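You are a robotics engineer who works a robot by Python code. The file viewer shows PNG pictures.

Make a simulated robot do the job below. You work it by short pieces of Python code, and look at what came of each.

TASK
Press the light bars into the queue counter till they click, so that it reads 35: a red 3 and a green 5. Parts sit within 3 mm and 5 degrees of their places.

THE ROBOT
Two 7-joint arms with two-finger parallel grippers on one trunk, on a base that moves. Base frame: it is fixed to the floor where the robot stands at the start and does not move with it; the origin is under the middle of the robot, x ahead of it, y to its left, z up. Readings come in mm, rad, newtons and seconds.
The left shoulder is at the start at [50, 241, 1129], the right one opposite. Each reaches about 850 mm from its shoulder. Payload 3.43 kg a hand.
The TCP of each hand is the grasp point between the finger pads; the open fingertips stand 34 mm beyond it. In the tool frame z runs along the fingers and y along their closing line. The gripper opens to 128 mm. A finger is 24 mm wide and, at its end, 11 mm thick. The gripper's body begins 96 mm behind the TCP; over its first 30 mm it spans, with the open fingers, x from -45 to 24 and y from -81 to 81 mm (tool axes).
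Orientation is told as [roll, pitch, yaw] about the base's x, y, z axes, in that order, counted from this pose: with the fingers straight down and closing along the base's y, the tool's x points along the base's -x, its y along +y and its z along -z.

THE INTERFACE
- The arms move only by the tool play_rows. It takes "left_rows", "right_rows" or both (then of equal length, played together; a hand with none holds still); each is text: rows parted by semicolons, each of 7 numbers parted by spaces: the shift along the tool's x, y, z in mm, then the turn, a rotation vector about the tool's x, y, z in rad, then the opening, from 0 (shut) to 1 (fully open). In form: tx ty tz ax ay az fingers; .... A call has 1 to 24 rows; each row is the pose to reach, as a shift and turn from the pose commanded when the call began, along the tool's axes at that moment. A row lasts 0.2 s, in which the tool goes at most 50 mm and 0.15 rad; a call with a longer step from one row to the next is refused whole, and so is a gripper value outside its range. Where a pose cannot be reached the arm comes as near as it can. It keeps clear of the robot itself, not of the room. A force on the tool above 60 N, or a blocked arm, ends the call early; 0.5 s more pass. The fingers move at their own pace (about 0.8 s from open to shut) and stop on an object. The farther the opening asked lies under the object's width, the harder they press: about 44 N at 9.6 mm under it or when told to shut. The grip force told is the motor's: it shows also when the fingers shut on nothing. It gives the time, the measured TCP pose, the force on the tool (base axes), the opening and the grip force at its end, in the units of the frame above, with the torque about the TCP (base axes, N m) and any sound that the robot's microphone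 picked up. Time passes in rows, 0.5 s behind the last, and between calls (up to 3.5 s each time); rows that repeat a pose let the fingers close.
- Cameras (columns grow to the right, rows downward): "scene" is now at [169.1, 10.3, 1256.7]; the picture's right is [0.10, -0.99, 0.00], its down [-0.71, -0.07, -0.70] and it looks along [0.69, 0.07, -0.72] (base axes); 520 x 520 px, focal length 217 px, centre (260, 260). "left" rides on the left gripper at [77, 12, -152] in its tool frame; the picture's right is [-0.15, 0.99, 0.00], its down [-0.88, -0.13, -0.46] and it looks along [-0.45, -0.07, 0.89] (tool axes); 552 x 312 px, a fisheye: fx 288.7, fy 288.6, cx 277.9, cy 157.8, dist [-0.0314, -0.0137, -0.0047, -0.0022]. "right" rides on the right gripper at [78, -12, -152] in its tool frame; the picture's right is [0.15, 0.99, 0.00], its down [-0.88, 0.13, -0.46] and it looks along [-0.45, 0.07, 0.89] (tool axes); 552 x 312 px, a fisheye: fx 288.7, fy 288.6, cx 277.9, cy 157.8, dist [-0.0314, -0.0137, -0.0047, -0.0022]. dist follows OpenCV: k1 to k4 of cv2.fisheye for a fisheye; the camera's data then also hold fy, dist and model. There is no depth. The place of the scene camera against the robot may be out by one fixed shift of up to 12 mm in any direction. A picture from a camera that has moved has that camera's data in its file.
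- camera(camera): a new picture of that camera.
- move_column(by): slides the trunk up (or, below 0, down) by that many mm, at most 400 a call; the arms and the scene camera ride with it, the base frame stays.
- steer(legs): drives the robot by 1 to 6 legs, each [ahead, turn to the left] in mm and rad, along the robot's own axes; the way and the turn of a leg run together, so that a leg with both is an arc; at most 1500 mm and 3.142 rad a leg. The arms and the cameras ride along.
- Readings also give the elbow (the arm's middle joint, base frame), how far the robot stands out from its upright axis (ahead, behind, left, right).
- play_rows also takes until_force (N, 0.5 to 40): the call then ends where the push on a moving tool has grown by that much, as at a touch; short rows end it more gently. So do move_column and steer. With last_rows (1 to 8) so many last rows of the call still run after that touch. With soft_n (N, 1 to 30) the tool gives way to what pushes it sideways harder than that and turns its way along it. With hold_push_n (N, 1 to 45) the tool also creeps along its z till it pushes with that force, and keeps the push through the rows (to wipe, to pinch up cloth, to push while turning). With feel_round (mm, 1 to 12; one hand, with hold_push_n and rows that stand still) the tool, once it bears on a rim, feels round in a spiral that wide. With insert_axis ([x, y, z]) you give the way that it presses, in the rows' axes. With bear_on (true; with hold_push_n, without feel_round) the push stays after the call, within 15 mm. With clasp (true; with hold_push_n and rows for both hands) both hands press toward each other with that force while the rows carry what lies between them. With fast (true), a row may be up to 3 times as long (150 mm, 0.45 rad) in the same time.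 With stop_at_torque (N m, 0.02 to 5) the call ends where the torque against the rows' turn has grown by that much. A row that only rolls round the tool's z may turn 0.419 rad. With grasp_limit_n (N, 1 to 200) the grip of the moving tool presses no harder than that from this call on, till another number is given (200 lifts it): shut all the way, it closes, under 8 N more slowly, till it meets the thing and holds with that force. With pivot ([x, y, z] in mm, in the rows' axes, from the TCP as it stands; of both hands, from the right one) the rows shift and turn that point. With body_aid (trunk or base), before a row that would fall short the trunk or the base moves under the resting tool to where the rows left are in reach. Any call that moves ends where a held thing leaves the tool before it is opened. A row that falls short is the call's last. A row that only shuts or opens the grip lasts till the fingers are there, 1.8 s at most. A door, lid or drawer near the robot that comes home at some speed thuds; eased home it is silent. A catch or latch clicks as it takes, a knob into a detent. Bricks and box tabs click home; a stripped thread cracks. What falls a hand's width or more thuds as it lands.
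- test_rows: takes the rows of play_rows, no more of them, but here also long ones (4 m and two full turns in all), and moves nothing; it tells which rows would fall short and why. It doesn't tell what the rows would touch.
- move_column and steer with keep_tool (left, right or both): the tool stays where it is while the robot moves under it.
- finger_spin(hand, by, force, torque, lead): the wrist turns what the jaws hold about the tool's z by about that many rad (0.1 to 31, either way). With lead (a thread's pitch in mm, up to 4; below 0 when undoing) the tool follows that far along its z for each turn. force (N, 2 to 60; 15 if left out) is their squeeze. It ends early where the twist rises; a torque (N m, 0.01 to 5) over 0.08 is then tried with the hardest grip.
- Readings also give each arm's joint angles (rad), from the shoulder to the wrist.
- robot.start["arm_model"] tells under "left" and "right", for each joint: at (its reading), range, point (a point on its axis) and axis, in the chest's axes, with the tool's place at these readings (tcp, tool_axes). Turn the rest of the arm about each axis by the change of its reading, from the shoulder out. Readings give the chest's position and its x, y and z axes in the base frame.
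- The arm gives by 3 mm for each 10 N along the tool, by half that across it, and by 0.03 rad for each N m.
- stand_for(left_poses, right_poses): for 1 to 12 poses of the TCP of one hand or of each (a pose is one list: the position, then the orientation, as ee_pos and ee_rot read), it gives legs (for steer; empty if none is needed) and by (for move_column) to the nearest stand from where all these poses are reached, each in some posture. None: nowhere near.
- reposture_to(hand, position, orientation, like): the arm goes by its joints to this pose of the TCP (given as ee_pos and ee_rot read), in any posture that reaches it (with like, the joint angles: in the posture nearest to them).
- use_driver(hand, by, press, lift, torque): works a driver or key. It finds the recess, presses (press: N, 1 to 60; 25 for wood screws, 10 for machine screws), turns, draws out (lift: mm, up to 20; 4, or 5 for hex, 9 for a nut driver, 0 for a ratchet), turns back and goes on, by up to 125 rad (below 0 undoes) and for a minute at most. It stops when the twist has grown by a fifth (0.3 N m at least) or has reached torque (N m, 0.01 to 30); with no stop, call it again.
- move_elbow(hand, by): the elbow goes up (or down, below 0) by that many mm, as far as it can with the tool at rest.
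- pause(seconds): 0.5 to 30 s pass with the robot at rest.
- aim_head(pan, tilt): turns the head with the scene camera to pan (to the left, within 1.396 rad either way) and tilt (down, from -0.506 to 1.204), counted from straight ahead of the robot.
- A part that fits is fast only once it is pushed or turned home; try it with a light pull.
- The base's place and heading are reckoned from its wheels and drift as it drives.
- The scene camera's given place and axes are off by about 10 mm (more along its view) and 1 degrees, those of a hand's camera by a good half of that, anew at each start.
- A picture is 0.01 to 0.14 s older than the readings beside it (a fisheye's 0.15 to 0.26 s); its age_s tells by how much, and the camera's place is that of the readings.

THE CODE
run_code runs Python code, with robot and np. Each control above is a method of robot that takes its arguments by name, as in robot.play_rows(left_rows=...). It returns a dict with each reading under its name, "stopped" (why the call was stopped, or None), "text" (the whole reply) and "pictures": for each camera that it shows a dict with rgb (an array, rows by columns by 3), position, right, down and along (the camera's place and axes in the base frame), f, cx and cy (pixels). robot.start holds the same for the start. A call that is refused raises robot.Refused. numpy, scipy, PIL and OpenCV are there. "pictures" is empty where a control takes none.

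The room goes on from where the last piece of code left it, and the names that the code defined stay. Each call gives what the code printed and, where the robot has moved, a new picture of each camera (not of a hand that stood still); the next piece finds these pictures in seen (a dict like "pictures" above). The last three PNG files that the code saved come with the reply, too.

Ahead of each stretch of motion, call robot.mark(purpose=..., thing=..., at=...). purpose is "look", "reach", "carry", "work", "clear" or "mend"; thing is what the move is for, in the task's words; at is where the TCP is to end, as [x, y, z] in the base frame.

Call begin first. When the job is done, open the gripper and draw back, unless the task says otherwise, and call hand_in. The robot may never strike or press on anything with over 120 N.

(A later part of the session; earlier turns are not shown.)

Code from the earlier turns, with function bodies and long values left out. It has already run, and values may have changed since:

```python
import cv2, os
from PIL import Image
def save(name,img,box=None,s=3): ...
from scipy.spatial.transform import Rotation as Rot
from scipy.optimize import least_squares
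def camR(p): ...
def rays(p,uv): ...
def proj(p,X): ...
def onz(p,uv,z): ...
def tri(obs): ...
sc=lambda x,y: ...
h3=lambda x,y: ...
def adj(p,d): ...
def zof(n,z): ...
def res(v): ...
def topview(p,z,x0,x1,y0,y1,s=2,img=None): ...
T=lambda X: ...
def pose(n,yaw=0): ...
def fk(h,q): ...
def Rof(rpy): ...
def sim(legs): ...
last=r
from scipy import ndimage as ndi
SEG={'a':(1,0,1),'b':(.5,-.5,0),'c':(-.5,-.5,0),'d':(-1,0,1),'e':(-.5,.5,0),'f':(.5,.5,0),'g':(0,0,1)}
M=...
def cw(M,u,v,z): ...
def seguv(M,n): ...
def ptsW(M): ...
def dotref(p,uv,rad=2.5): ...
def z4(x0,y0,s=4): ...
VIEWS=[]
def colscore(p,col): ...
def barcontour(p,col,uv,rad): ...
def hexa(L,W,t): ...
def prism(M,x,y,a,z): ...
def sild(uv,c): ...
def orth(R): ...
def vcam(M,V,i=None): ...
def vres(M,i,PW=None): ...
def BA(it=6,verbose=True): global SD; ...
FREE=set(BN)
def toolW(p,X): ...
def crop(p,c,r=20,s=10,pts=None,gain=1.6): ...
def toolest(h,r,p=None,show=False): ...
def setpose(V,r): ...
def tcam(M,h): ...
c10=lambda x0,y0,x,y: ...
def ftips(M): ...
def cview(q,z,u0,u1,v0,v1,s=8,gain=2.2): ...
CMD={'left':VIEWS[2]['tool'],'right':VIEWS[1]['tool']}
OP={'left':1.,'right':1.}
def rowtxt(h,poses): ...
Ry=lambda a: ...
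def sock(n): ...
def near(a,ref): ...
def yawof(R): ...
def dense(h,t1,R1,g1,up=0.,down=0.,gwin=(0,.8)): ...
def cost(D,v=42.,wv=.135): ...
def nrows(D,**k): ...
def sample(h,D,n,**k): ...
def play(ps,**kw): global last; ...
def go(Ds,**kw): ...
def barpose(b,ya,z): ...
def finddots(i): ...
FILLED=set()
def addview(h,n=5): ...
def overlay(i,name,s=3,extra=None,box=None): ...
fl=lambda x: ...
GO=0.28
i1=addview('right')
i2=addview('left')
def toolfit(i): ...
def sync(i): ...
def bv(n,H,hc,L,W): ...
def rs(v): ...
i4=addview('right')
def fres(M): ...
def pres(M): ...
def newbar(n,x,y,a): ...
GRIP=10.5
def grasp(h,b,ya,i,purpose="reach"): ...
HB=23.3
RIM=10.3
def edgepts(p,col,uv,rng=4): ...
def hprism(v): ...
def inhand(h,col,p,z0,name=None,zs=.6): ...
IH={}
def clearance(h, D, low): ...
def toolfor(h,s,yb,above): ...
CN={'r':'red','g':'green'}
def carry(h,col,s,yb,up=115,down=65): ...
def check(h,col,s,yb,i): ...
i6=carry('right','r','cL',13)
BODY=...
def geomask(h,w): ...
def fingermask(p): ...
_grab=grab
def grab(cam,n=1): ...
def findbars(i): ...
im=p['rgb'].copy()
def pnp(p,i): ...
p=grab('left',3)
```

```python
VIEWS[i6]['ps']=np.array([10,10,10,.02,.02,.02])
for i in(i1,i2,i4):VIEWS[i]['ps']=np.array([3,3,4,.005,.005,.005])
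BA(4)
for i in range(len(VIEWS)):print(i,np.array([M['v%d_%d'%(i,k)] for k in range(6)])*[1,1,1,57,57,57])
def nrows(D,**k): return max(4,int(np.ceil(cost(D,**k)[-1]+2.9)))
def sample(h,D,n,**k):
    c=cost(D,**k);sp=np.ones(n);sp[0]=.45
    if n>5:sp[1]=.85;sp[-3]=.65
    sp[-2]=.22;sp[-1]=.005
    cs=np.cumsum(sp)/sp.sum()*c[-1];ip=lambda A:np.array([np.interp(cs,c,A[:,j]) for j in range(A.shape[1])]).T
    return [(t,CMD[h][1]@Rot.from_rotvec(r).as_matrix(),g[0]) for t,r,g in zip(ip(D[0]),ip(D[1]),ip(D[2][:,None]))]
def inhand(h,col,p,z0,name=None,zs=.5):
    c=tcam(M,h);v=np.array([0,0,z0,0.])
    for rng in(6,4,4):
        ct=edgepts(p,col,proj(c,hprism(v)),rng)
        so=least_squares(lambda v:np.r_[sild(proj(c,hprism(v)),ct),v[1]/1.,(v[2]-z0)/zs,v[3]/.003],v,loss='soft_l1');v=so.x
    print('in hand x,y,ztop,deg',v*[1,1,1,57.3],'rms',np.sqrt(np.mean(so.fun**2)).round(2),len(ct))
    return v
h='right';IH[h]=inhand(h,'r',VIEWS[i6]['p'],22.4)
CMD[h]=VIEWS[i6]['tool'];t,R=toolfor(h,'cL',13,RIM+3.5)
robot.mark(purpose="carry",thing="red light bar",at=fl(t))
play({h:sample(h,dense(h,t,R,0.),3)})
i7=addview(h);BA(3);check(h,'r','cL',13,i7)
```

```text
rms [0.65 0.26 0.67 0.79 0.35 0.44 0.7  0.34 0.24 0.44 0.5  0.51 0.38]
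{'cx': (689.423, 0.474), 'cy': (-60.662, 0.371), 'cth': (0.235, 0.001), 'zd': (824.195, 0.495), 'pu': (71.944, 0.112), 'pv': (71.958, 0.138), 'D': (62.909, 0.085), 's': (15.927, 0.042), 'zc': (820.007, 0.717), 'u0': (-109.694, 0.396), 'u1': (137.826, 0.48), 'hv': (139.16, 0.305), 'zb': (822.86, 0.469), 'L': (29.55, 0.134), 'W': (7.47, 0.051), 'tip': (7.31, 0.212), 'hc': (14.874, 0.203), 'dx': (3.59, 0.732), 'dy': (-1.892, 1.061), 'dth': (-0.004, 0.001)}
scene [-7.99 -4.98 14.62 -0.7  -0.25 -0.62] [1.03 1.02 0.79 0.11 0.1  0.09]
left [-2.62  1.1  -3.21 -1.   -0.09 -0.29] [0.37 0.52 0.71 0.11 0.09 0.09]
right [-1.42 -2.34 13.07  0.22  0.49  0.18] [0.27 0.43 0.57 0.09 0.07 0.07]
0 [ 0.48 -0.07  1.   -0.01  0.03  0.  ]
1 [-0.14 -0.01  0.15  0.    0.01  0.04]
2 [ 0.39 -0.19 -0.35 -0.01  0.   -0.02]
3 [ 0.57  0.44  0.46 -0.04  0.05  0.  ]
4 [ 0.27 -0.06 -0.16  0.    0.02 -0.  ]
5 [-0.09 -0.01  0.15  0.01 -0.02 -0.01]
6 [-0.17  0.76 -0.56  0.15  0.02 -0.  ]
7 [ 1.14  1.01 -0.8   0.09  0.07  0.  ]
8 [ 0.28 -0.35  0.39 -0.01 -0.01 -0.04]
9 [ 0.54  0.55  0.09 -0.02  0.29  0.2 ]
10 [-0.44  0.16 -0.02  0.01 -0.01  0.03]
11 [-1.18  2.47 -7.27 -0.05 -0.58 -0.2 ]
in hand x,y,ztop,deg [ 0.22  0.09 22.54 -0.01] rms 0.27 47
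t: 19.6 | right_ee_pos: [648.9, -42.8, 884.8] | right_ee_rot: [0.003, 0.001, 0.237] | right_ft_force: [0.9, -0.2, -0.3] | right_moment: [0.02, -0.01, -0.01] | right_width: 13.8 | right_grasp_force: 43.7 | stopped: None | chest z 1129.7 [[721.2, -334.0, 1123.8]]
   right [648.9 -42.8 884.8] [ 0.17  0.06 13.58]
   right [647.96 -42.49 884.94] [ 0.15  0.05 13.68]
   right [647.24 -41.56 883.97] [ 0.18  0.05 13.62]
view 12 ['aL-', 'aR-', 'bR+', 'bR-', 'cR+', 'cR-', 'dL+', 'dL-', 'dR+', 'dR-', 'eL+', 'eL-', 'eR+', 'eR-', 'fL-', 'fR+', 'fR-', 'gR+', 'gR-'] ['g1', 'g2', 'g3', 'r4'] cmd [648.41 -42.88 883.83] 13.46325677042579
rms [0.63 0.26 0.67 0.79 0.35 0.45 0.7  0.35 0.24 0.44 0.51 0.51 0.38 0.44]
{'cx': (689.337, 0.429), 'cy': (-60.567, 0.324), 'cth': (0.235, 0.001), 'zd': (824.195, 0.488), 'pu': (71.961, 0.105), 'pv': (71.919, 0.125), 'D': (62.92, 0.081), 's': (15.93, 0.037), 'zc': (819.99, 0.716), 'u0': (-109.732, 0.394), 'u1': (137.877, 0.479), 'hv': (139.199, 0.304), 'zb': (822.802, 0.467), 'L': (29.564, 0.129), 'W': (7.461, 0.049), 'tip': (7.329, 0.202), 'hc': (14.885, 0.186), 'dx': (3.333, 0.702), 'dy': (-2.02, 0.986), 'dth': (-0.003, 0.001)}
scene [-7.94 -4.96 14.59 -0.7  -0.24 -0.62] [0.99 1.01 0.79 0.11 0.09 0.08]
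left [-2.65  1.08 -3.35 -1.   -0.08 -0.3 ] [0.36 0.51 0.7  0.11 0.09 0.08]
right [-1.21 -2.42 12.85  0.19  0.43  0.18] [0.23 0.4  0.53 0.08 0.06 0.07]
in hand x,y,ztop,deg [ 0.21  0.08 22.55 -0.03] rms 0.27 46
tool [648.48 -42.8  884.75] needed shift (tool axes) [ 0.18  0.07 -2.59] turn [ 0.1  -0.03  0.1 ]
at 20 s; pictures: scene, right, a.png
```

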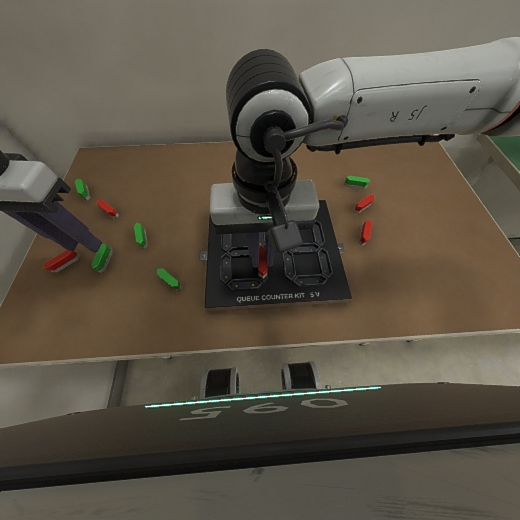

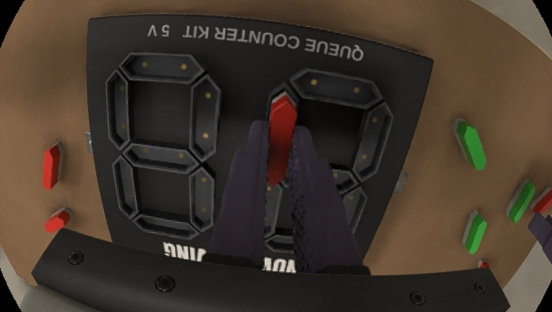

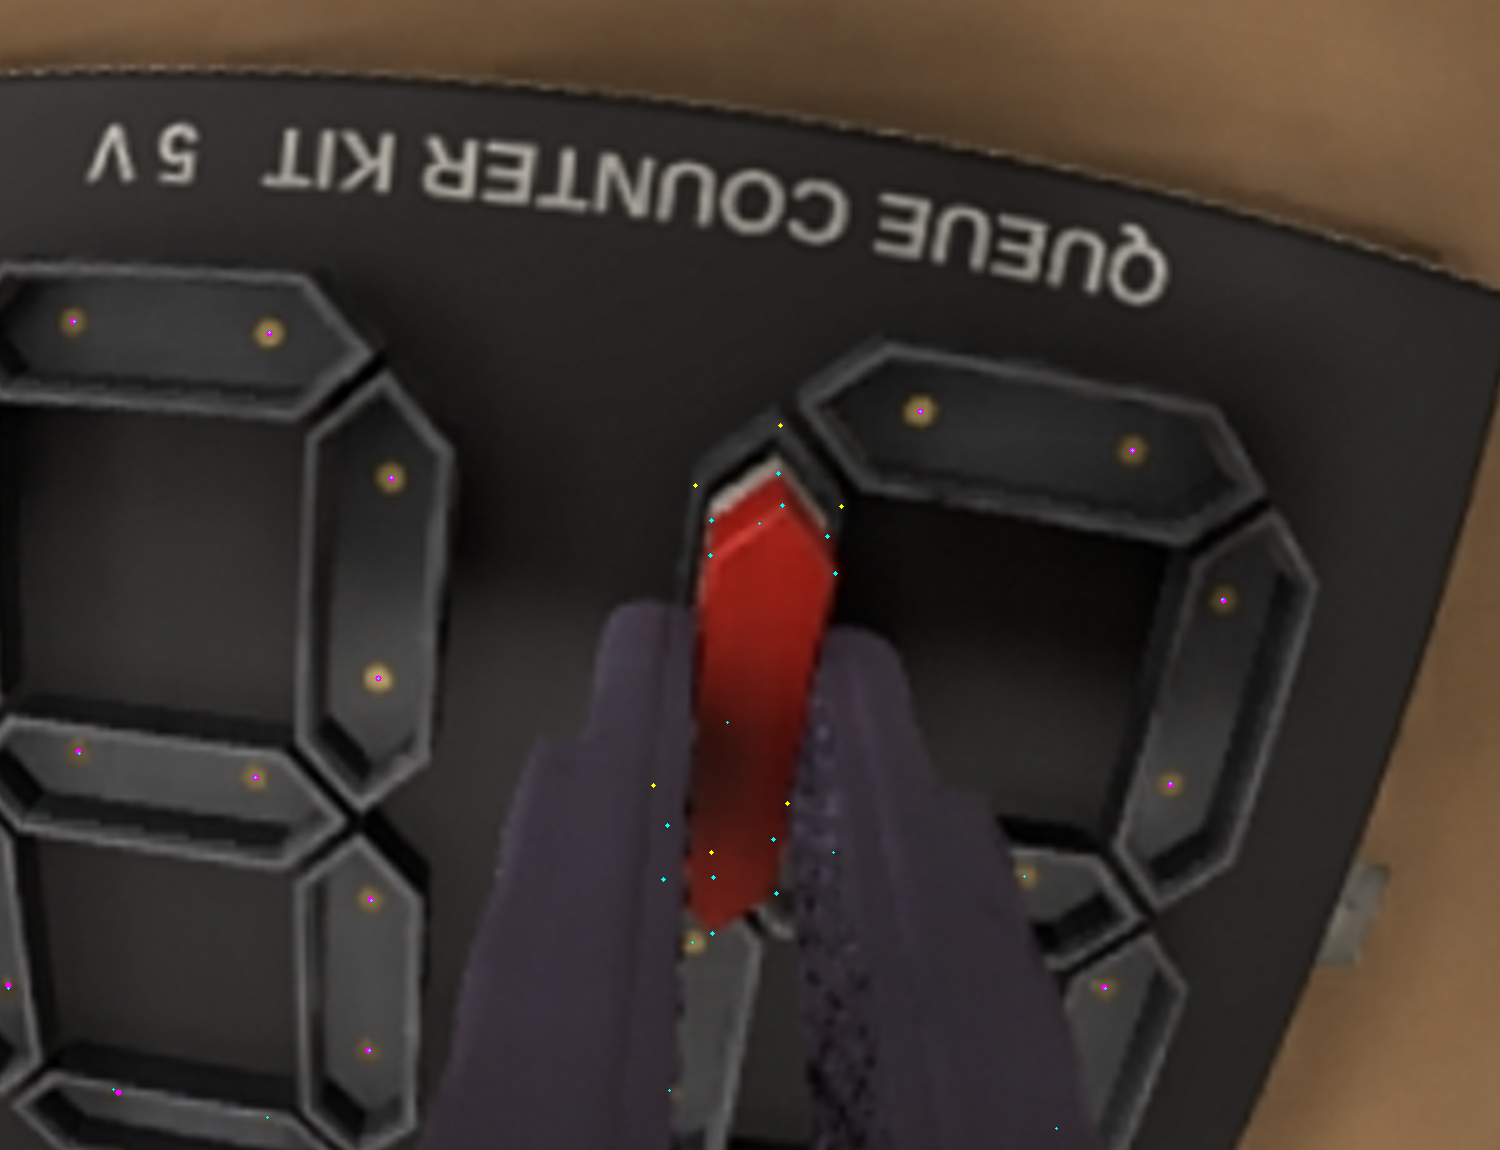

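```python
sync(i7);t,R=toolfor(h,'cL',13,0)
robot.mark(purpose="work",thing="red light bar",at=fl(t))
r=play({h:[(t+[0,0,z],R,0.) for z in(11,7,4,2,0,-2,-4)]},until_force=14)
print('seat',t);toolest(h,last,None,True)
```

```text
t: 21.8 | right_ee_pos: [647.1, -42.5, 871.8] | right_ee_rot: [0.001, -0.009, 0.239] | right_ft_force: [-0.1, -0.6, -0.1] | right_moment: [0.01, -0.03, -0.02] | right_width: 13.8 | right_grasp_force: 44.1 | heard: snap | stopped in row 7 (right hand): the force on the tool changed by as much as was asked; the commanded pose now lies on the row's line, as far along as the tool got | stopped: stopped in row 7 (right hand): the force on the tool changed by as much as was asked; the commanded pose now lies on the row's line, as far along as the tool got | chest z 1129.6 [[721.7, -333.4, 1117.5]]
seat [648.29 -42.77 870.05]
   right [647.1 -42.5 871.8] [ 0.06 -0.52 13.69]
   right [647.19 -43.33 871.12] [-0.04 -0.46 13.66]
at 22 s; pictures: scene, right
```

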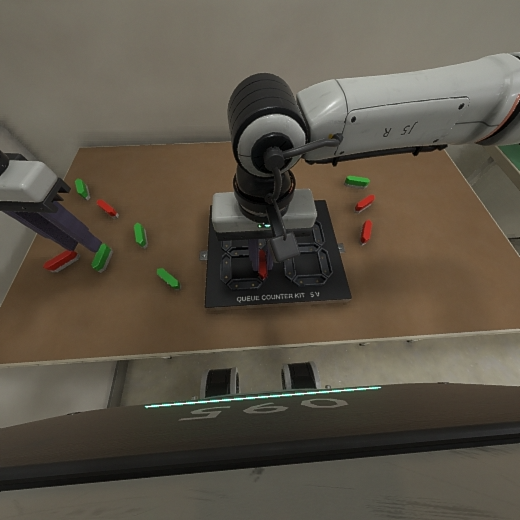

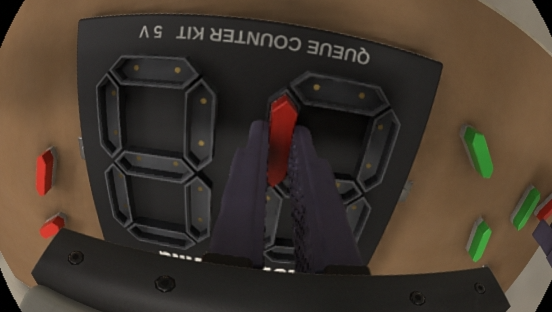

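```python
CMD[h]=toolest(h,last);t,R=CMD[h]
robot.mark(purpose="work",thing="red light bar",at=fl(t))
r=play({h:[(t+[0,0,z],R,0.) for z in(1,2,2.2)]})
toolest(h,last,None,True)
```

```text
t: 22.4 | right_ee_pos: [647.0, -42.6, 871.9] | right_ee_rot: [0.001, -0.01, 0.237] | right_ft_force: [3.3, 1.1, -6.3] | right_moment: [0.04, -0.08, 0.01] | right_width: 13.8 | right_grasp_force: 44.0 | stopped: None | chest z 1129.6 [[721.7, -333.4, 1117.5]]
   right [647.  -42.6 871.9] [ 0.06 -0.57 13.58]
   right [647.58 -43.17 871.32] [-0.02 -0.6  13.55]
at 22 s; pictures: scene
```

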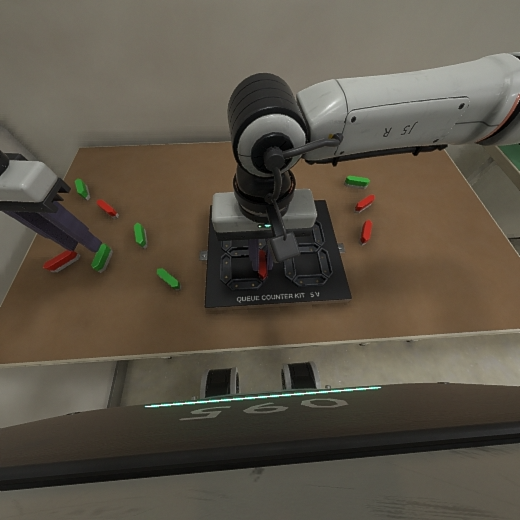

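```python
def release(h,col,s):
    t,R=CMD[h];FILLED.add(s)
    robot.mark(purpose="clear",thing=CN[col]+" light bar",at=fl(t))
    play({h:[(t,R,GO)]});CMD[h]=toolest(h,last)
def reachD(h,b,ya,up=70,down=45):
    t,R=barpose(b,ya,M['zb']+M['fz']+14);D=dense(h,t,R,GO,up=up,down=down);c=clearance(h,D,0);print('clearance',c,'peak',D[0][:,2].max());assert c>6
    return D,t
def reach(h,b,ya,**k):
    D,t=reachD(h,b,ya,**k);robot.mark(purpose="reach",thing=CN[b[0]]+" light bar",at=fl(t))
    go({h:D});return lookbar(h,b,ya)
def lookbar(h,b,ya):
    i=addview(h);BA(2,False);t,R=toolfit(i);t1,R1=barpose(b,ya,M['zb']+M['fz']+14)
    print('tool',t,'bar',t1,'needed shift',R.T@(t1-t),np.degrees(Rot.from_matrix(R.T@R1).as_rotvec()));overlay(i,'a.png',2);assert b in VIEWS[i]['bars'];return i
release('right','r','cL')
ia=reach('right','r4',-10)
```

```text
t: 23.6 | right_ee_pos: [647.0, -42.5, 872.0] | right_ee_rot: [0.001, -0.009, 0.239] | right_ft_force: [0.0, 0.2, -0.3] | right_mean force: [0.16, -0.21, -0.18] | right_moment: [-0.01, -0.04, 0.01] | right_width: 35.6 | right_grasp_force: 0.0 | stopped: None | chest z 1129.7 [[721.7, -333.4, 1117.5]]
clearance 7.859268770107006 peak 914.8914707615263
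t: 25.8 | right_ee_pos: [781.7, -260.9, 873.4] | right_ee_rot: [-0.007, 0.006, -0.182] | right_ft_force: [-0.2, 0.0, -0.5] | right_moment: [0.04, 0.01, 0.02] | right_width: 35.6 | right_grasp_force: 0.0 | stopped: None | chest z 1129.7 [[651.3, -531.3, 1118.5]]
   right [ 781.7 -260.9  873.4] [ -0.4    0.34 -10.43]
   right [ 781.57 -261.27  873.06] [ -0.41   0.4  -10.36]
   right [ 781.61 -260.77  872.99] [ -0.33   0.34 -10.25]
view 13 ['aR+', 'aR-', 'bR+', 'bR-', 'cR+', 'eR+', 'fR+', 'fR-', 'gR+', 'gR-'] ['r4'] cmd [ 782.15 -259.27  870.79] -10.60633244285838
rms [0.62 0.26 0.67 0.79 0.35 0.45 0.7  0.35 0.24 0.47 0.51 0.51 0.38 0.44 0.57]
tool [ 781.35 -260.54  875.23] bar [ 782.07 -259.36  870.69] needed shift [-0.53  1.31  4.53] [-0.34 -0.36  0.26]
at 26 s; pictures: scene, right, a.png
```

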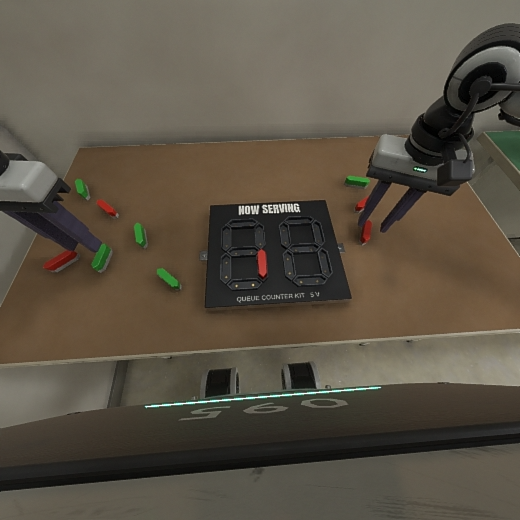

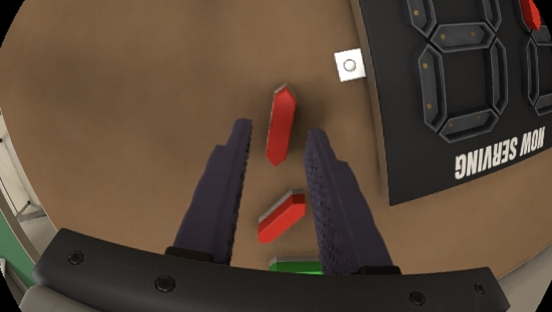

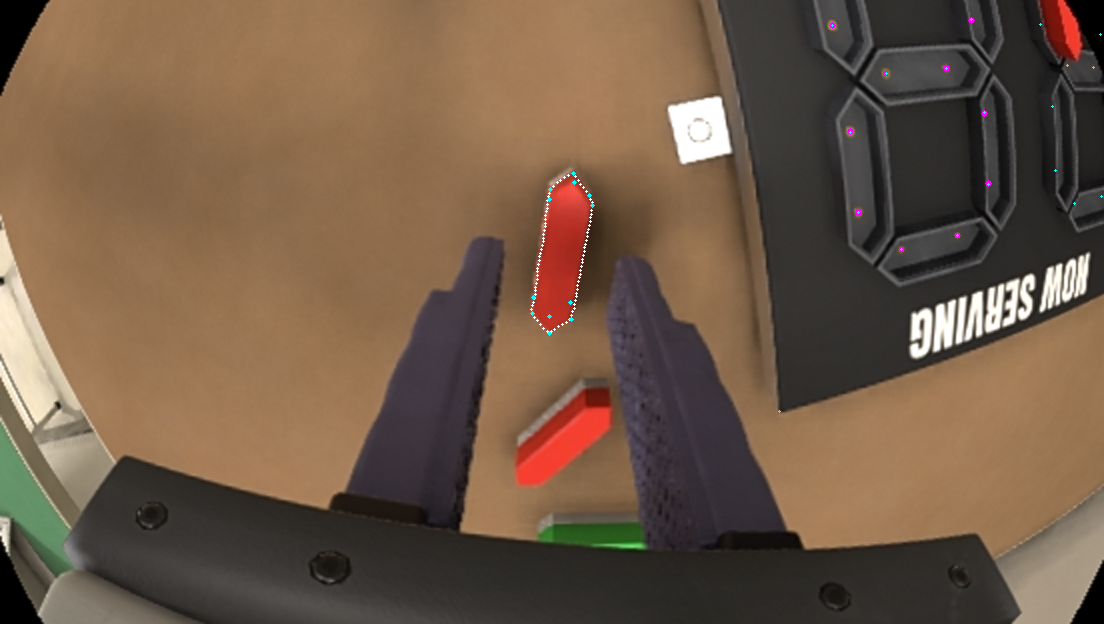

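```python
_addview=addview
def addview(h,n=5):
    i=_addview(h,n);VIEWS[i]['ps']=np.array([1.2,1.5,2.5,.003,.003,.003]);return i
VIEWS[ia]['ps']=np.array([1.2,1.5,2.5,.003,.003,.003]);BA(1,False)
def sync(i): CMD[VIEWS[i]['cam']]=VIEWS[i]['tool']
def grasp(h,b,ya,i,purpose="reach"):
    sync(i);t,R=barpose(b,ya,M['zb']+M['fz']-GRIP)
    robot.mark(purpose=purpose,thing=CN[b[0]]+" light bar",at=fl(t))
    ps=sample(h,dense(h,t,R,OP[h],down=15),4 if CMD[h][0][2]-t[2]<35 else 5)[:-1]+[(t,R,.2),(t,R,0.)]
    FREE.discard(b)
    return play({h:ps})
def carry(h,col,s,yb,up=115,down=65):
    p=grab(h,4);t,R=toolest(h,last,p);print('grip at',t,'cmd',CMD[h][0])
    assert 12.5<last[h+'_width']<15.5 and abs(last[h+'_ft_force'][2])<6
    IH[h]=inhand(h,col,p,t[2]-M['zb'])
    t,R=toolfor(h,s,yb,RIM+6);D=dense(h,t,R,0.,up=up,down=down);c=clearance(h,D,IH[h][2]+HB);print('clearance',c,'peak',D[0][:,2].max());assert c>4.5
    robot.mark(purpose="carry",thing=CN[col]+" light bar",at=fl(t))
    go({h:D});i=addview(h);BA(1,False);finddots(i);BA(1,False);check(h,col,s,yb,i);return i
def check(h,col,s,yb,i):
    IH[h]=inhand(h,col,VIEWS[i]['p'],IH[h][2]);t1,R1=toolfor(h,s,yb,RIM+6)
    for nm,(t,R) in[('vis',toolfit(i)),('read',VIEWS[i]['tool'])]:
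        b=np.array([0,0,IH[h][2]+HB]);print(nm,t,'needed shift of bar foot',R.T@(t1+R1@b-t-R@b),'turn',np.degrees(Rot.from_matrix(R.T@R1).as_rotvec()))
    q=vcam(M,VIEWS[i],i);X,a=sock(s);rim=hexa(33,10,10)@np.array([[np.cos(a),np.sin(a)],[-np.sin(a),np.cos(a)]])+X[:2]
    overlay(i,'a.png',4,[(proj(tcam(M,h),hprism(IH[h])),(0,255,255)),(proj(q,np.c_[rim,np.full(6,X[2]+RIM)]),(255,255,0))],box=(130,0,430,230))
grasp('right','r4',-10,ia)
ib=carry('right','r','bL',13)
```

```text
rms [0.62 0.26 0.67 0.79 0.35 0.45 0.7  0.34 0.24 0.47 0.51 0.51 0.38 0.44 0.39]
t: 27.6 | right_ee_pos: [780.4, -257.8, 846.8] | right_ee_rot: [0.003, -0.006, -0.191] | right_ft_force: [0.8, -0.4, 0.2] | right_moment: [-0.01, 0.01, -0.01] | right_width: 13.7 | right_grasp_force: 44.2 | stopped: None | chest z 1129.7 [[651.4, -530.6, 1109.7]]
grip at [ 781.37 -257.76  845.87] cmd [ 782.14 -259.28  846.29]
in hand x,y,ztop,deg [-1.17 -0.2  23.06 -0.03] rms 0.73 42
clearance 7.456717066689066 peak 934.5638000257582
t: 30.0 | right_ee_pos: [718.9, -23.8, 886.3] | right_ee_rot: [0.0, -0.005, 0.233] | right_ft_force: [-0.5, 0.3, -0.2] | right_moment: [0.01, -0.05, -0.02] | right_width: 13.7 | right_grasp_force: 44.3 | stopped: None | chest z 1129.6 [[721.9, -323.6, 1123.4]]
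   right [718.9 -23.8 886.3] [ 0.   -0.29 13.35]
   right [719.19 -24.87 887.12] [-0.03 -0.35 13.15]
   right [717.89 -24.44 886.73] [ 0.06 -0.23 13.11]
view 14 ['aR+', 'aR-', 'bR+', 'bR-', 'cR+', 'eL+', 'eL-', 'eR+', 'fL+', 'fL-', 'fR+', 'fR-', 'gL+', 'gL-', 'gR+', 'gR-'] ['g1', 'g3', 'r2', 'r5'] cmd [716.87 -26.07 886.82] 13.43816607089171
rms [0.63 0.26 0.67 0.79 0.35 0.45 0.7  0.34 0.24 0.45 0.51 0.51 0.38 0.44 0.38 0.84]
rms [0.63 0.27 0.67 0.79 0.35 0.44 0.7  0.35 0.24 0.45 0.51 0.51 0.38 0.44 0.38 0.28]
in hand x,y,ztop,deg [-0.69  0.09 22.89 -0.06] rms 0.34 44
vis [718.39 -24.14 888.09] needed shift of bar foot [ 1.59 -1.73  1.4 ] turn [-0.14  0.08 -0.23]
read [718.66 -24.37 886.71] needed shift of bar foot [ 1.96 -1.57  0.01] turn [ 0.01  0.29 -0.2 ]
at 30 s; pictures: scene, right, a.png
```

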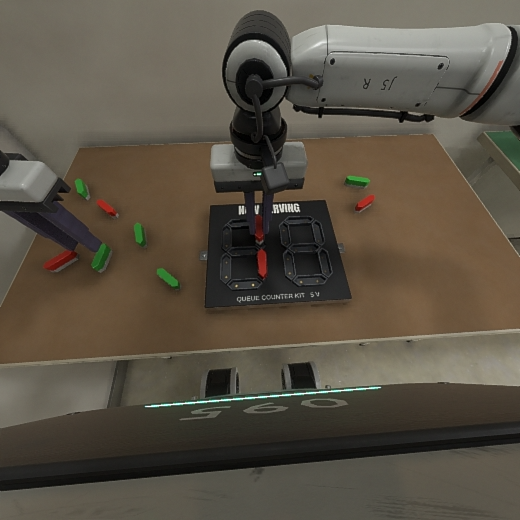

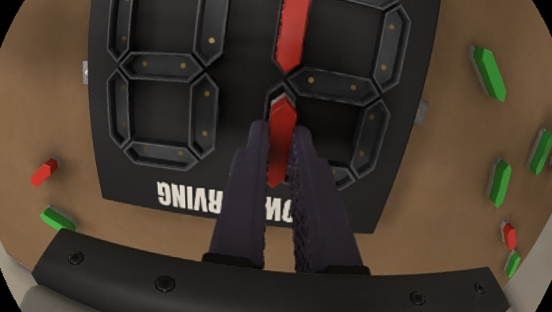

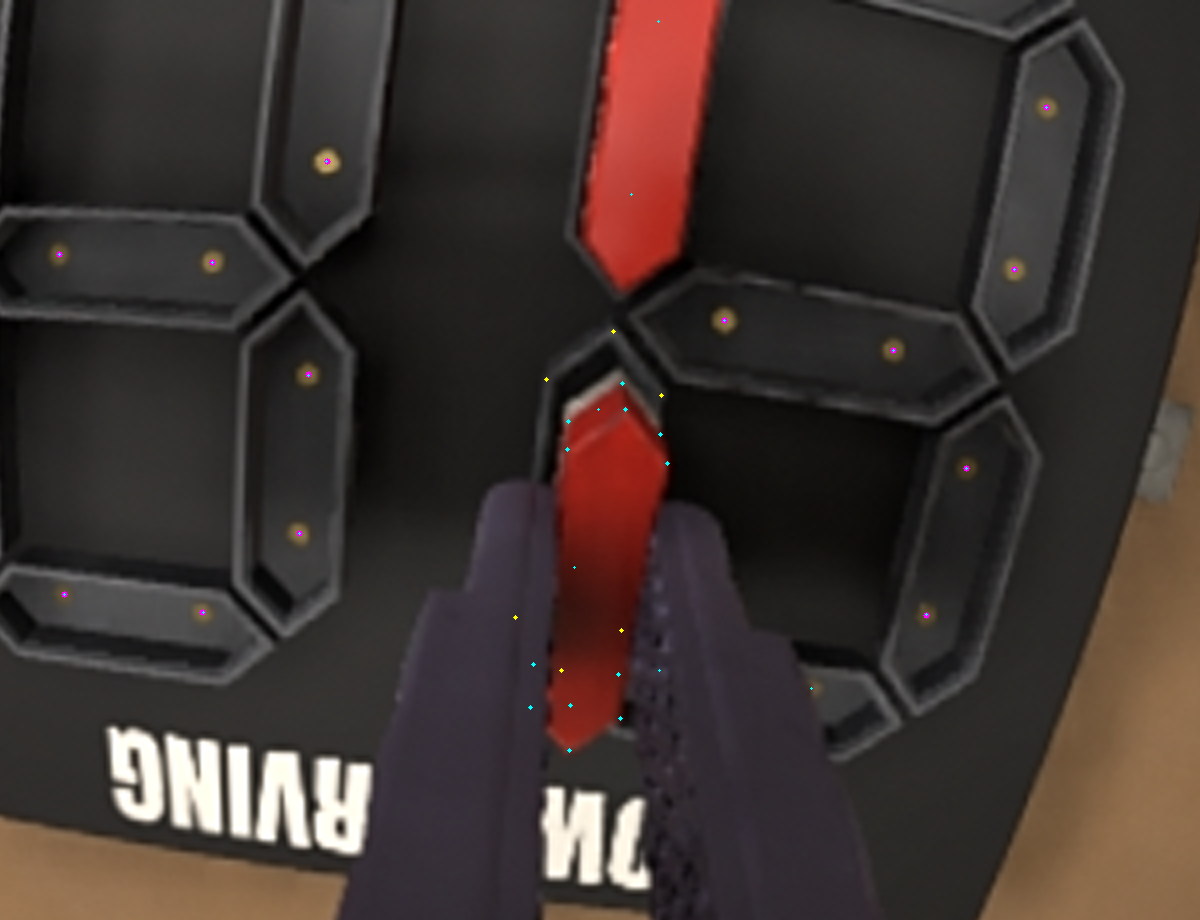

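```python
def sync2(i):
    (a,Ra),(b,Rb)=toolfit(i),VIEWS[i]['tool'];t=.65*a+.35*b;t[2]=b[2];CMD[VIEWS[i]['cam']]=(t,orth(Ra+Rb))
def footerr(h,s,yb):
    t,R=CMD[h];t1,R1=toolfor(h,s,yb,0);b=np.array([0,0,IH[h][2]+HB])
    return np.linalg.norm((t1+R1@b-t-R@b)[:2])+25*abs(Rot.from_matrix(R.T@R1).as_rotvec()[2])
def press(h,col,s,yb,i):
    sync2(i);t,R=toolfor(h,s,yb,0);e=footerr(h,s,yb);print('err',e)
    robot.mark(purpose="work",thing=CN[col]+" light bar",at=fl(t))
    if e>1.0:
        t2=t+[0,0,RIM+2.5];play({h:sample(h,dense(h,t2,R,0.),3)})
        i=addview(h);BA(1,False);check(h,col,s,yb,i);sync2(i);t,R=toolfor(h,s,yb,0);e=footerr(h,s,yb);print('err',e)
        assert e<1.6
    zs=[z for z in(12.5,10,7,4,2,0,-2,-4,-6) if t[2]+z<CMD[h][0][2]-1]
    r=play({h:[(t+[0,0,z],R,0.) for z in zs]},until_force=17)
    tt,RR=toolest(h,last);print('above seat',tt[2]-t[2]);CMD[h]=(np.r_[t[:2],tt[2]],R)
    assert 'snap' in r['text'] or 'click' in r['text'],'no click'
    t,R=CMD[h];r=play({h:[(t+[0,0,z],R,0.) for z in(1,2,2.2)]})
    print('pull',r[h+'_ft_force'][2],'rose',toolest(h,last)[0][2]-tt[2]);assert r[h+'_ft_force'][2]<-3
def release(h,col,s):
    t,R=CMD[h];FILLED.add(s)
    robot.mark(purpose="clear",thing=CN[col]+" light bar",at=fl(t))
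    play({h:[(t,R,GO)]})
press('right','r','bL',13,ib)
```

```text
err 2.521798631024028
t: 30.8 | right_ee_pos: [716.6, -26.2, 882.4] | right_ee_rot: [0.0, -0.005, 0.233] | right_ft_force: [0.6, -0.4, -0.6] | right_moment: [0.01, 0.01, 0.02] | right_width: 13.7 | right_grasp_force: 43.8 | stopped: None | chest z 1129.5 [[722.7, -325.9, 1122.2]]
   right [716.6 -26.2 882.4] [ 0.   -0.29 13.35]
   right [718.04 -26.08 882.54] [-0.03 -0.31 13.16]
   right [717.68 -24.26 881.94] [ 0.12 -0.31 13.23]
view 15 ['aR+', 'aR-', 'bR+', 'bR-', 'cR+', 'eL+', 'eL-', 'eR+', 'fL+', 'fL-', 'fR+', 'fR-', 'gL+', 'gL-', 'gR+', 'gR-'] ['g1', 'g3', 'r2', 'r5'] cmd [717.34 -26.28 883.19] 13.409088188007184
rms [0.63 0.27 0.67 0.79 0.35 0.44 0.7  0.35 0.24 0.45 0.51 0.51 0.38 0.44 0.38 0.28 0.63]
in hand x,y,ztop,deg [-0.69  0.08 22.75 -0.05] rms 0.37 44
vis [717.87 -25.62 882.5 ] needed shift of bar foot [ 0.91 -0.53 -4.08] turn [ 0.07  0.26 -0.11]
read [717.44 -25.51 882.29] needed shift of bar foot [ 0.54 -0.7  -4.28] turn [ 0.03  0.3  -0.17]
err 1.058306658339895
t: 32.6 | right_ee_pos: [715.9, -25.9, 871.5] | right_ee_rot: [0.004, -0.007, 0.24] | right_ft_force: [-0.3, -0.8, 13.4] | right_moment: [0.04, -0.21, 0.0] | right_width: 13.7 | right_grasp_force: 44.0 | heard: snap | stopped: None | chest z 1129.9 [[721.4, -329.2, 1114.2]]
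above seat 1.3799773080162367
t: 33.5 | right_ee_pos: [715.9, -25.8, 871.5] | right_ee_rot: [0.004, -0.007, 0.24] | right_ft_force: [1.1, -0.9, 9.3] | right_moment: [0.07, -0.23, -0.04] | right_width: 13.7 | right_grasp_force: 44.4 | stopped: None | chest z 1129.7 [[721.4, -329.2, 1114.2]]
pull 9.3 rose 0.1961229397848001
Traceback (most recent call last):
  File "code29", line 24, in <module>
    press('right','r','bL',13,ib)
    ~~~~~^^^^^^^^^^^^^^^^^^^^^^^^
  File "code29", line 19, in press
    print('pull',r[h+'_ft_force'][2],'rose',toolest(h,last)[0][2]-tt[2]);assert r[h+'_ft_force'][2]<-3
                                                                                ^^^^^^^^^^^^^^^^^^^^^^
AssertionError
at 34 s; pictures: scene, right, a.png
```

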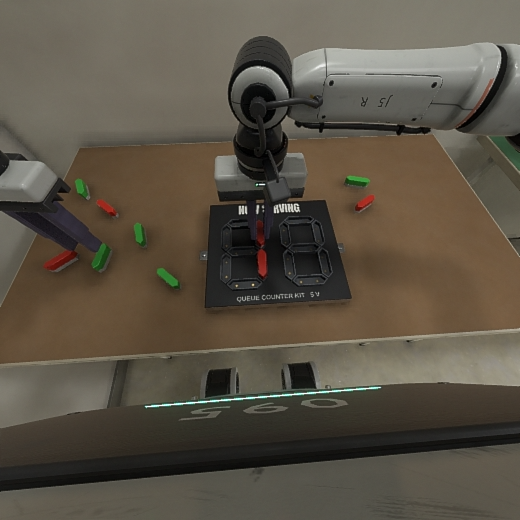

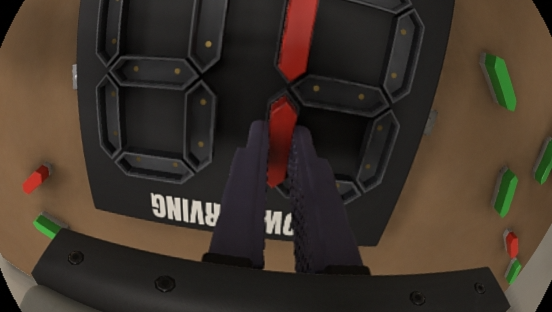

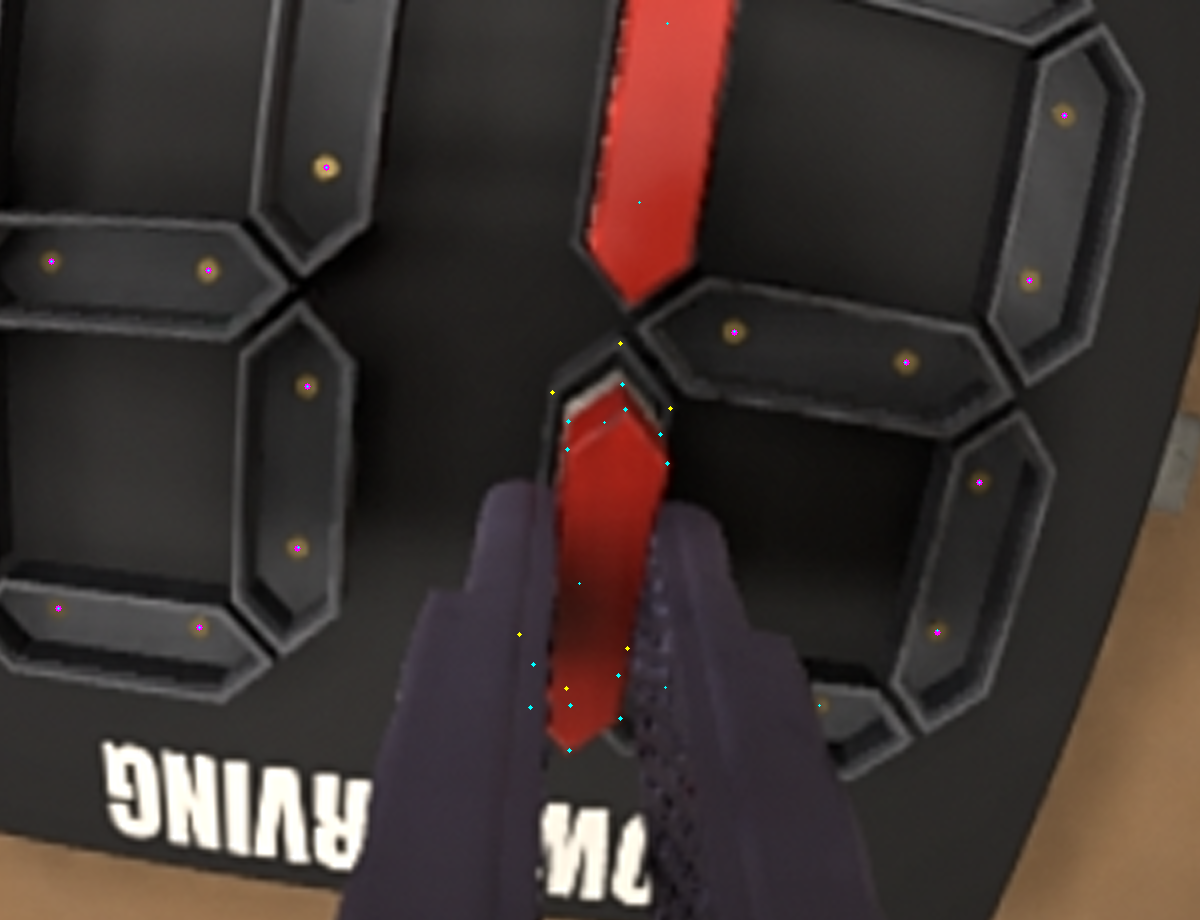

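```python
h='right';t,R=toolfor(h,'bL',13,0);CMD[h]=(t+[0,0,-3.8],R)
def pull(h):
    z0=toolest(h,last)[0][2];t,R=CMD[h];d=last[h+'_ft_force'][2]/1.9+2.6
    r=play({h:[(t+[0,0,z],R,0.) for z in(d*.55,d*.95,d)]})
    print('pull',r[h+'_ft_force'][2],'rose',toolest(h,last)[0][2]-z0);assert r[h+'_ft_force'][2]<-2.5
def press(h,col,s,yb,i):
    sync2(i);t,R=toolfor(h,s,yb,0);e=footerr(h,s,yb);print('err',e)
    robot.mark(purpose="work",thing=CN[col]+" light bar",at=fl(t))
    if e>1.3:
        t2=t+[0,0,RIM+2.5];play({h:sample(h,dense(h,t2,R,0.),3)})
        i=addview(h);BA(1,False);check(h,col,s,yb,i);sync2(i);t,R=toolfor(h,s,yb,0);e=footerr(h,s,yb);print('err',e)
        assert e<1.8
    zs=[z for z in(12.5,10,7,4,2,0,-2,-4,-6) if t[2]+z<CMD[h][0][2]-1]
    r=play({h:[(t+[0,0,z],R,0.) for z in zs]},until_force=20)
    tt,RR=toolest(h,last);print('above seat',tt[2]-t[2])
    if r['stopped']:CMD[h]=(np.r_[t[:2],tt[2]-r[h+'_ft_force'][2]/2],R)
    assert 'snap' in r['text'] or 'click' in r['text'],'no click'
    pull(h)
pull(h)
release('right','r','bL')
ia=reach('right','r5',-44)
```

```text
t: 34.2 | right_ee_pos: [716.1, -25.7, 871.8] | right_ee_rot: [0.002, 0.0, 0.239] | right_ft_force: [2.3, 2.5, -5.9] | right_moment: [0.15, -0.13, 0.0] | right_width: 13.7 | right_grasp_force: 44.3 | stopped: None | chest z 1129.6 [[724.6, -328.1, 1112.9]]
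pull -5.9 rose -0.020201203931378586
t: 35.4 | right_ee_pos: [716.0, -25.8, 871.9] | right_ee_rot: [0.002, 0.0, 0.239] | right_ft_force: [-0.4, -0.5, 0.3] | right_mean force: [0.07, 0.36, -0.05] | right_moment: [-0.03, -0.01, 0.01] | right_width: 35.5 | right_grasp_force: 0.0 | stopped: None | chest z 1128.4 [[722.5, -326.8, 1115.5]]
clearance 8.486298214305434 peak 916.2755974294547
t: 37.8 | right_ee_pos: [868.0, -260.2, 870.1] | right_ee_rot: [-0.007, 0.006, -0.765] | right_ft_force: [0.2, -0.7, -1.1] | right_moment: [-0.03, 0.0, -0.02] | right_width: 35.5 | right_grasp_force: 0.1 | stopped: None | chest z 1128.4 [[679.1, -493.0, 1112.4]]
   right [ 868.  -260.2  870.1] [ -0.4    0.34 -43.83]
   right [ 868.54 -261.72  868.86] [ -0.31   0.32 -43.71]
   right [ 868.32 -260.15  869.28] [ -0.26   0.35 -43.89]
view 16 [] ['r5'] cmd [ 868.24 -260.55  870.77] -43.76395459728175
rms [0.63 0.28 0.67 0.79 0.35 0.44 0.7  0.35 0.24 0.46 0.51 0.51 0.38 0.45 0.38 0.27 0.23 0.34]
tool [ 867.83 -258.93  872.69] bar [ 868.09 -260.67  870.78] needed shift [-1.41 -1.06  1.9 ] [-0.26 -0.33  0.63]
at 38 s; pictures: scene, right, a.png
```

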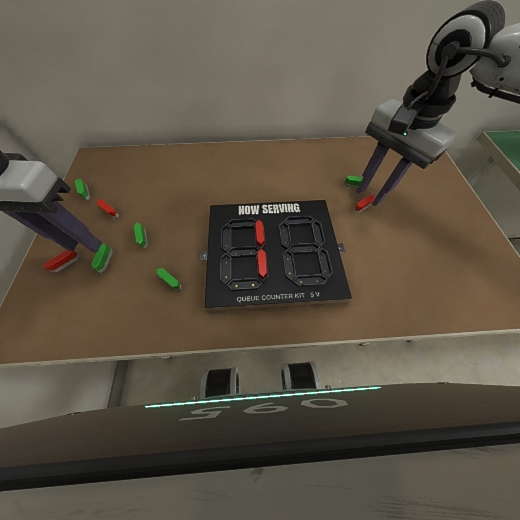

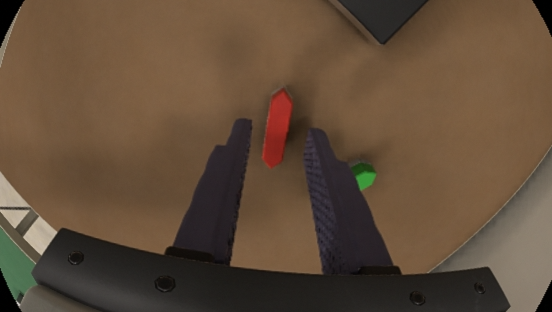

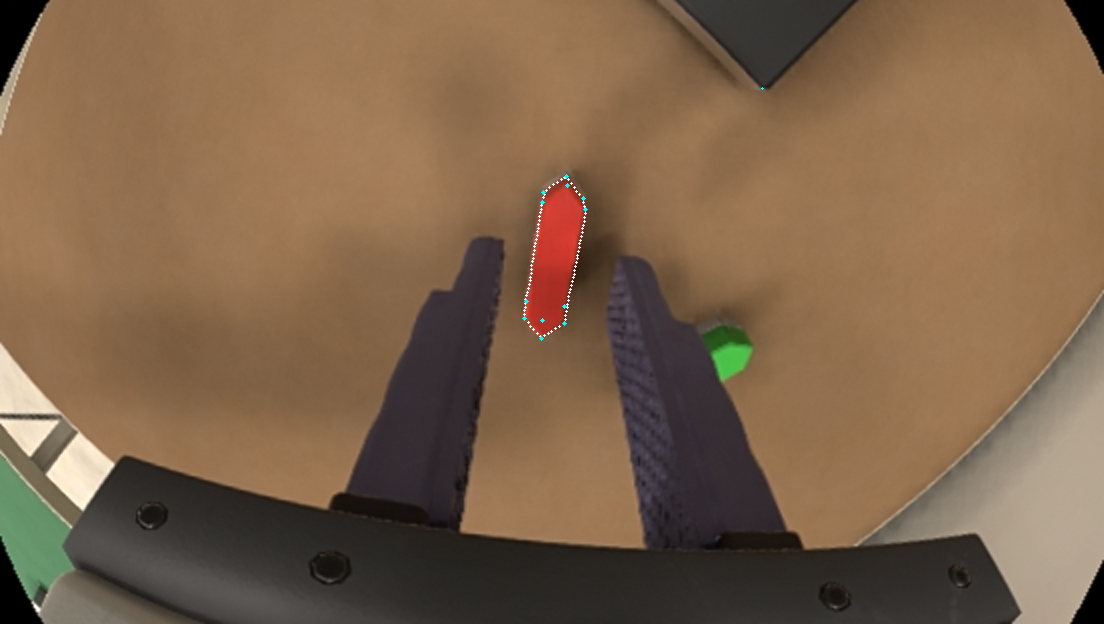

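```python
grasp('right','r5',-44,ia)
ib=carry('right','r','aL',-77)
```

```text
t: 39.5 | right_ee_pos: [866.9, -261.8, 847.4] | right_ee_rot: [0.004, -0.004, -0.771] | right_ft_force: [-0.3, -0.1, 0.3] | right_mean force: [0.4, -0.1, -0.1] | right_moment: [-0.01, 0.01, 0.0] | right_width: 13.9 | right_grasp_force: 43.6 | stopped: None | chest z 1128.4 [[677.7, -492.8, 1107.4]]
grip at [ 867.6  -261.15  847.22] cmd [ 868.09 -260.67  846.28]
in hand x,y,ztop,deg [-0.12  0.08 24.55 -0.  ] rms 0.39 46
clearance 7.456455406702958 peak 935.4441101381092
t: 42.4 | right_ee_pos: [742.8, 17.6, 889.6] | right_ee_rot: [0.007, -0.001, -1.331] | right_ft_force: [0.1, 0.3, -0.7] | right_moment: [0.01, 0.0, 0.01] | right_width: 13.9 | right_grasp_force: 43.9 | stopped: None | chest z 1127.1 [[716.7, -280.5, 1127.9]]
   right [742.8  17.6 889.6] [  0.4   -0.06 -76.27]
   right [742.79  16.32 888.12] [  0.41  -0.14 -76.46]
   right [744.14  18.07 889.18] [  0.48  -0.05 -76.43]
view 17 ['dL+', 'dL-', 'dR+', 'dR-', 'eL+', 'eL-', 'eR+', 'eR-', 'fL+', 'fL-', 'fR-', 'gL+', 'gL-', 'gR+'] [] cmd [744.41  17.38 888.37] -76.54444745717268
rms [0.63 0.28 0.67 0.79 0.35 0.44 0.7  0.35 0.24 0.46 0.51 0.51 0.38 0.45 0.38 0.27 0.23 0.31 3.81]
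rms [0.63 0.28 0.67 0.79 0.35 0.44 0.7  0.35 0.24 0.46 0.51 0.51 0.38 0.45 0.38 0.27 0.23 0.31 0.41]
in hand x,y,ztop,deg [ 0.03  0.06 24.49 -0.05] rms 0.29 47
vis [743.75  18.66 888.82] needed shift of bar foot [-1.6  -0.21  0.45] turn [ 0.55 -0.    0.28]
read [743.24  17.33 888.97] needed shift of bar foot [-0.35  0.7   0.6 ] turn [0.43 0.08 0.21]
at 42 s; pictures: scene, right, a.png
```

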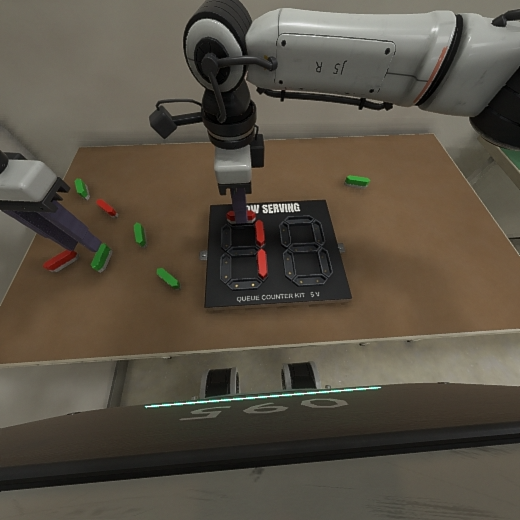

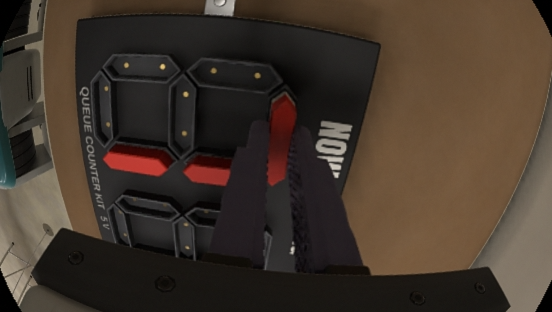

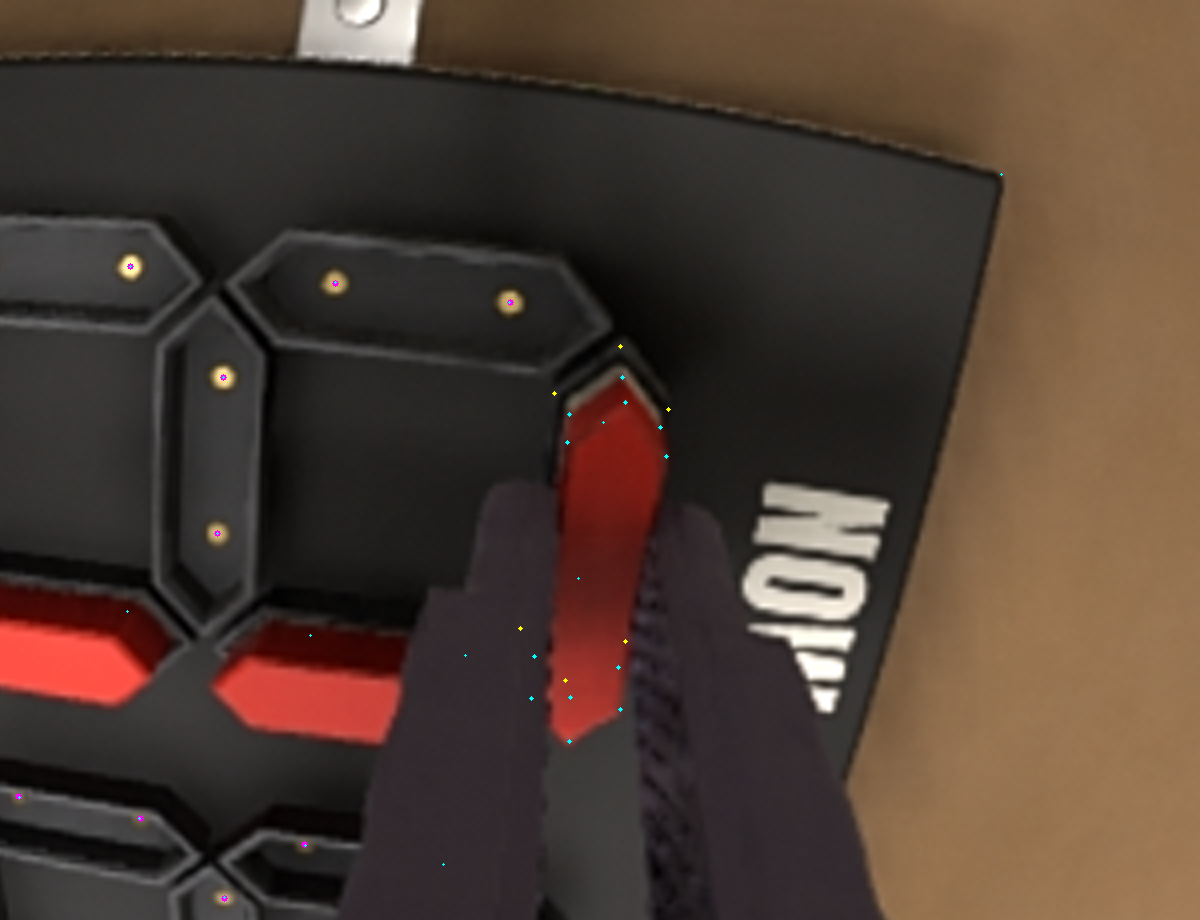

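```python
press('right','r','aL',-77,ib)
```

```text
err 1.262986866584044
t: 44.3 | right_ee_pos: [743.7, 16.8, 873.9] | right_ee_rot: [0.003, 0.0, -1.332] | right_ft_force: [-1.1, 0.1, 14.3] | right_moment: [-0.18, -0.01, -0.07] | right_width: 13.9 | right_grasp_force: 43.6 | heard: snap | stopped: None | chest z 1127.7 [[720.2, -282.3, 1117.1]]
above seat 1.3001834863309796
t: 45.0 | right_ee_pos: [743.9, 16.8, 874.0] | right_ee_rot: [-0.001, 0.0, -1.333] | right_ft_force: [-1.1, 3.5, -3.4] | right_moment: [0.05, -0.03, -0.01] | right_width: 13.9 | right_grasp_force: 44.4 | stopped: None | chest z 1128.4 [[716.5, -285.4, 1114.3]]
pull -3.4 rose 0.8475215312699902
at 45 s; pictures: scene, right
```

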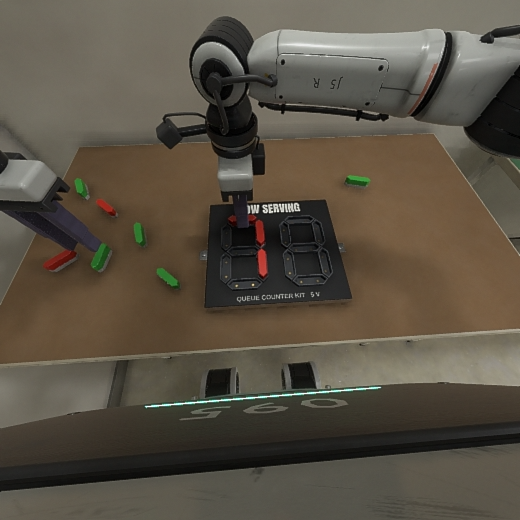

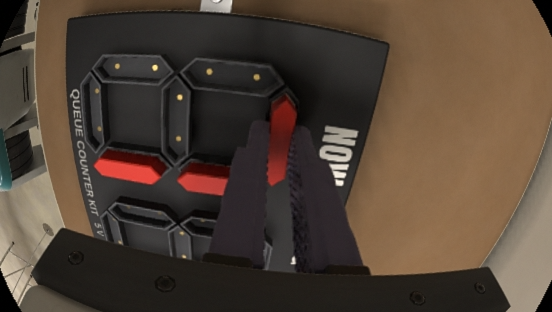

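```python
release('right','r','aL')
ia=reach('right','g5',-93,up=80)
```

```text
t: 46.2 | right_ee_pos: [743.9, 16.8, 874.1] | right_ee_rot: [-0.001, -0.002, -1.333] | right_ft_force: [0.4, -0.6, 0.1] | right_mean force: [-0.23, 0.28, 0.16] | right_moment: [-0.03, 0.02, 0.04] | right_width: 35.9 | right_grasp_force: 0.1 | stopped: None | chest z 1128.8 [[720.7, -283.8, 1115.5]]
clearance 10.226071214108478 peak 921.8741301124035
t: 48.7 | right_ee_pos: [939.4, -247.6, 871.4] | right_ee_rot: [-0.004, -0.006, -1.628] | right_ft_force: [0.0, 0.9, -0.5] | right_moment: [-0.02, 0.02, -0.02] | right_width: 35.9 | right_grasp_force: 0.1 | stopped: None | chest z 1128.8 [[704.3, -432.2, 1115.7]]
   right [ 939.4 -247.6  871.4] [ -0.23  -0.34 -93.28]
   right [ 938.18 -247.16  871.14] [ -0.22  -0.33 -93.19]
   right [ 940.03 -245.61  871.24] [ -0.03  -0.18 -93.22]
view 18 ['cR+'] ['g5'] cmd [ 939.79 -244.71  870.82] -93.17454794554807
rms [0.63 0.28 0.67 0.79 0.35 0.44 0.7  0.36 0.24 0.46 0.52 0.52 0.38 0.45 0.38 0.27 0.23 0.3  0.4  0.75]
tool [ 938.67 -243.32  876.17] bar [ 939.99 -245.29  870.82] needed shift [-1.88  1.45  5.35] [-0.23  0.23 -0.69]
at 49 s; pictures: scene, right, a.png
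```

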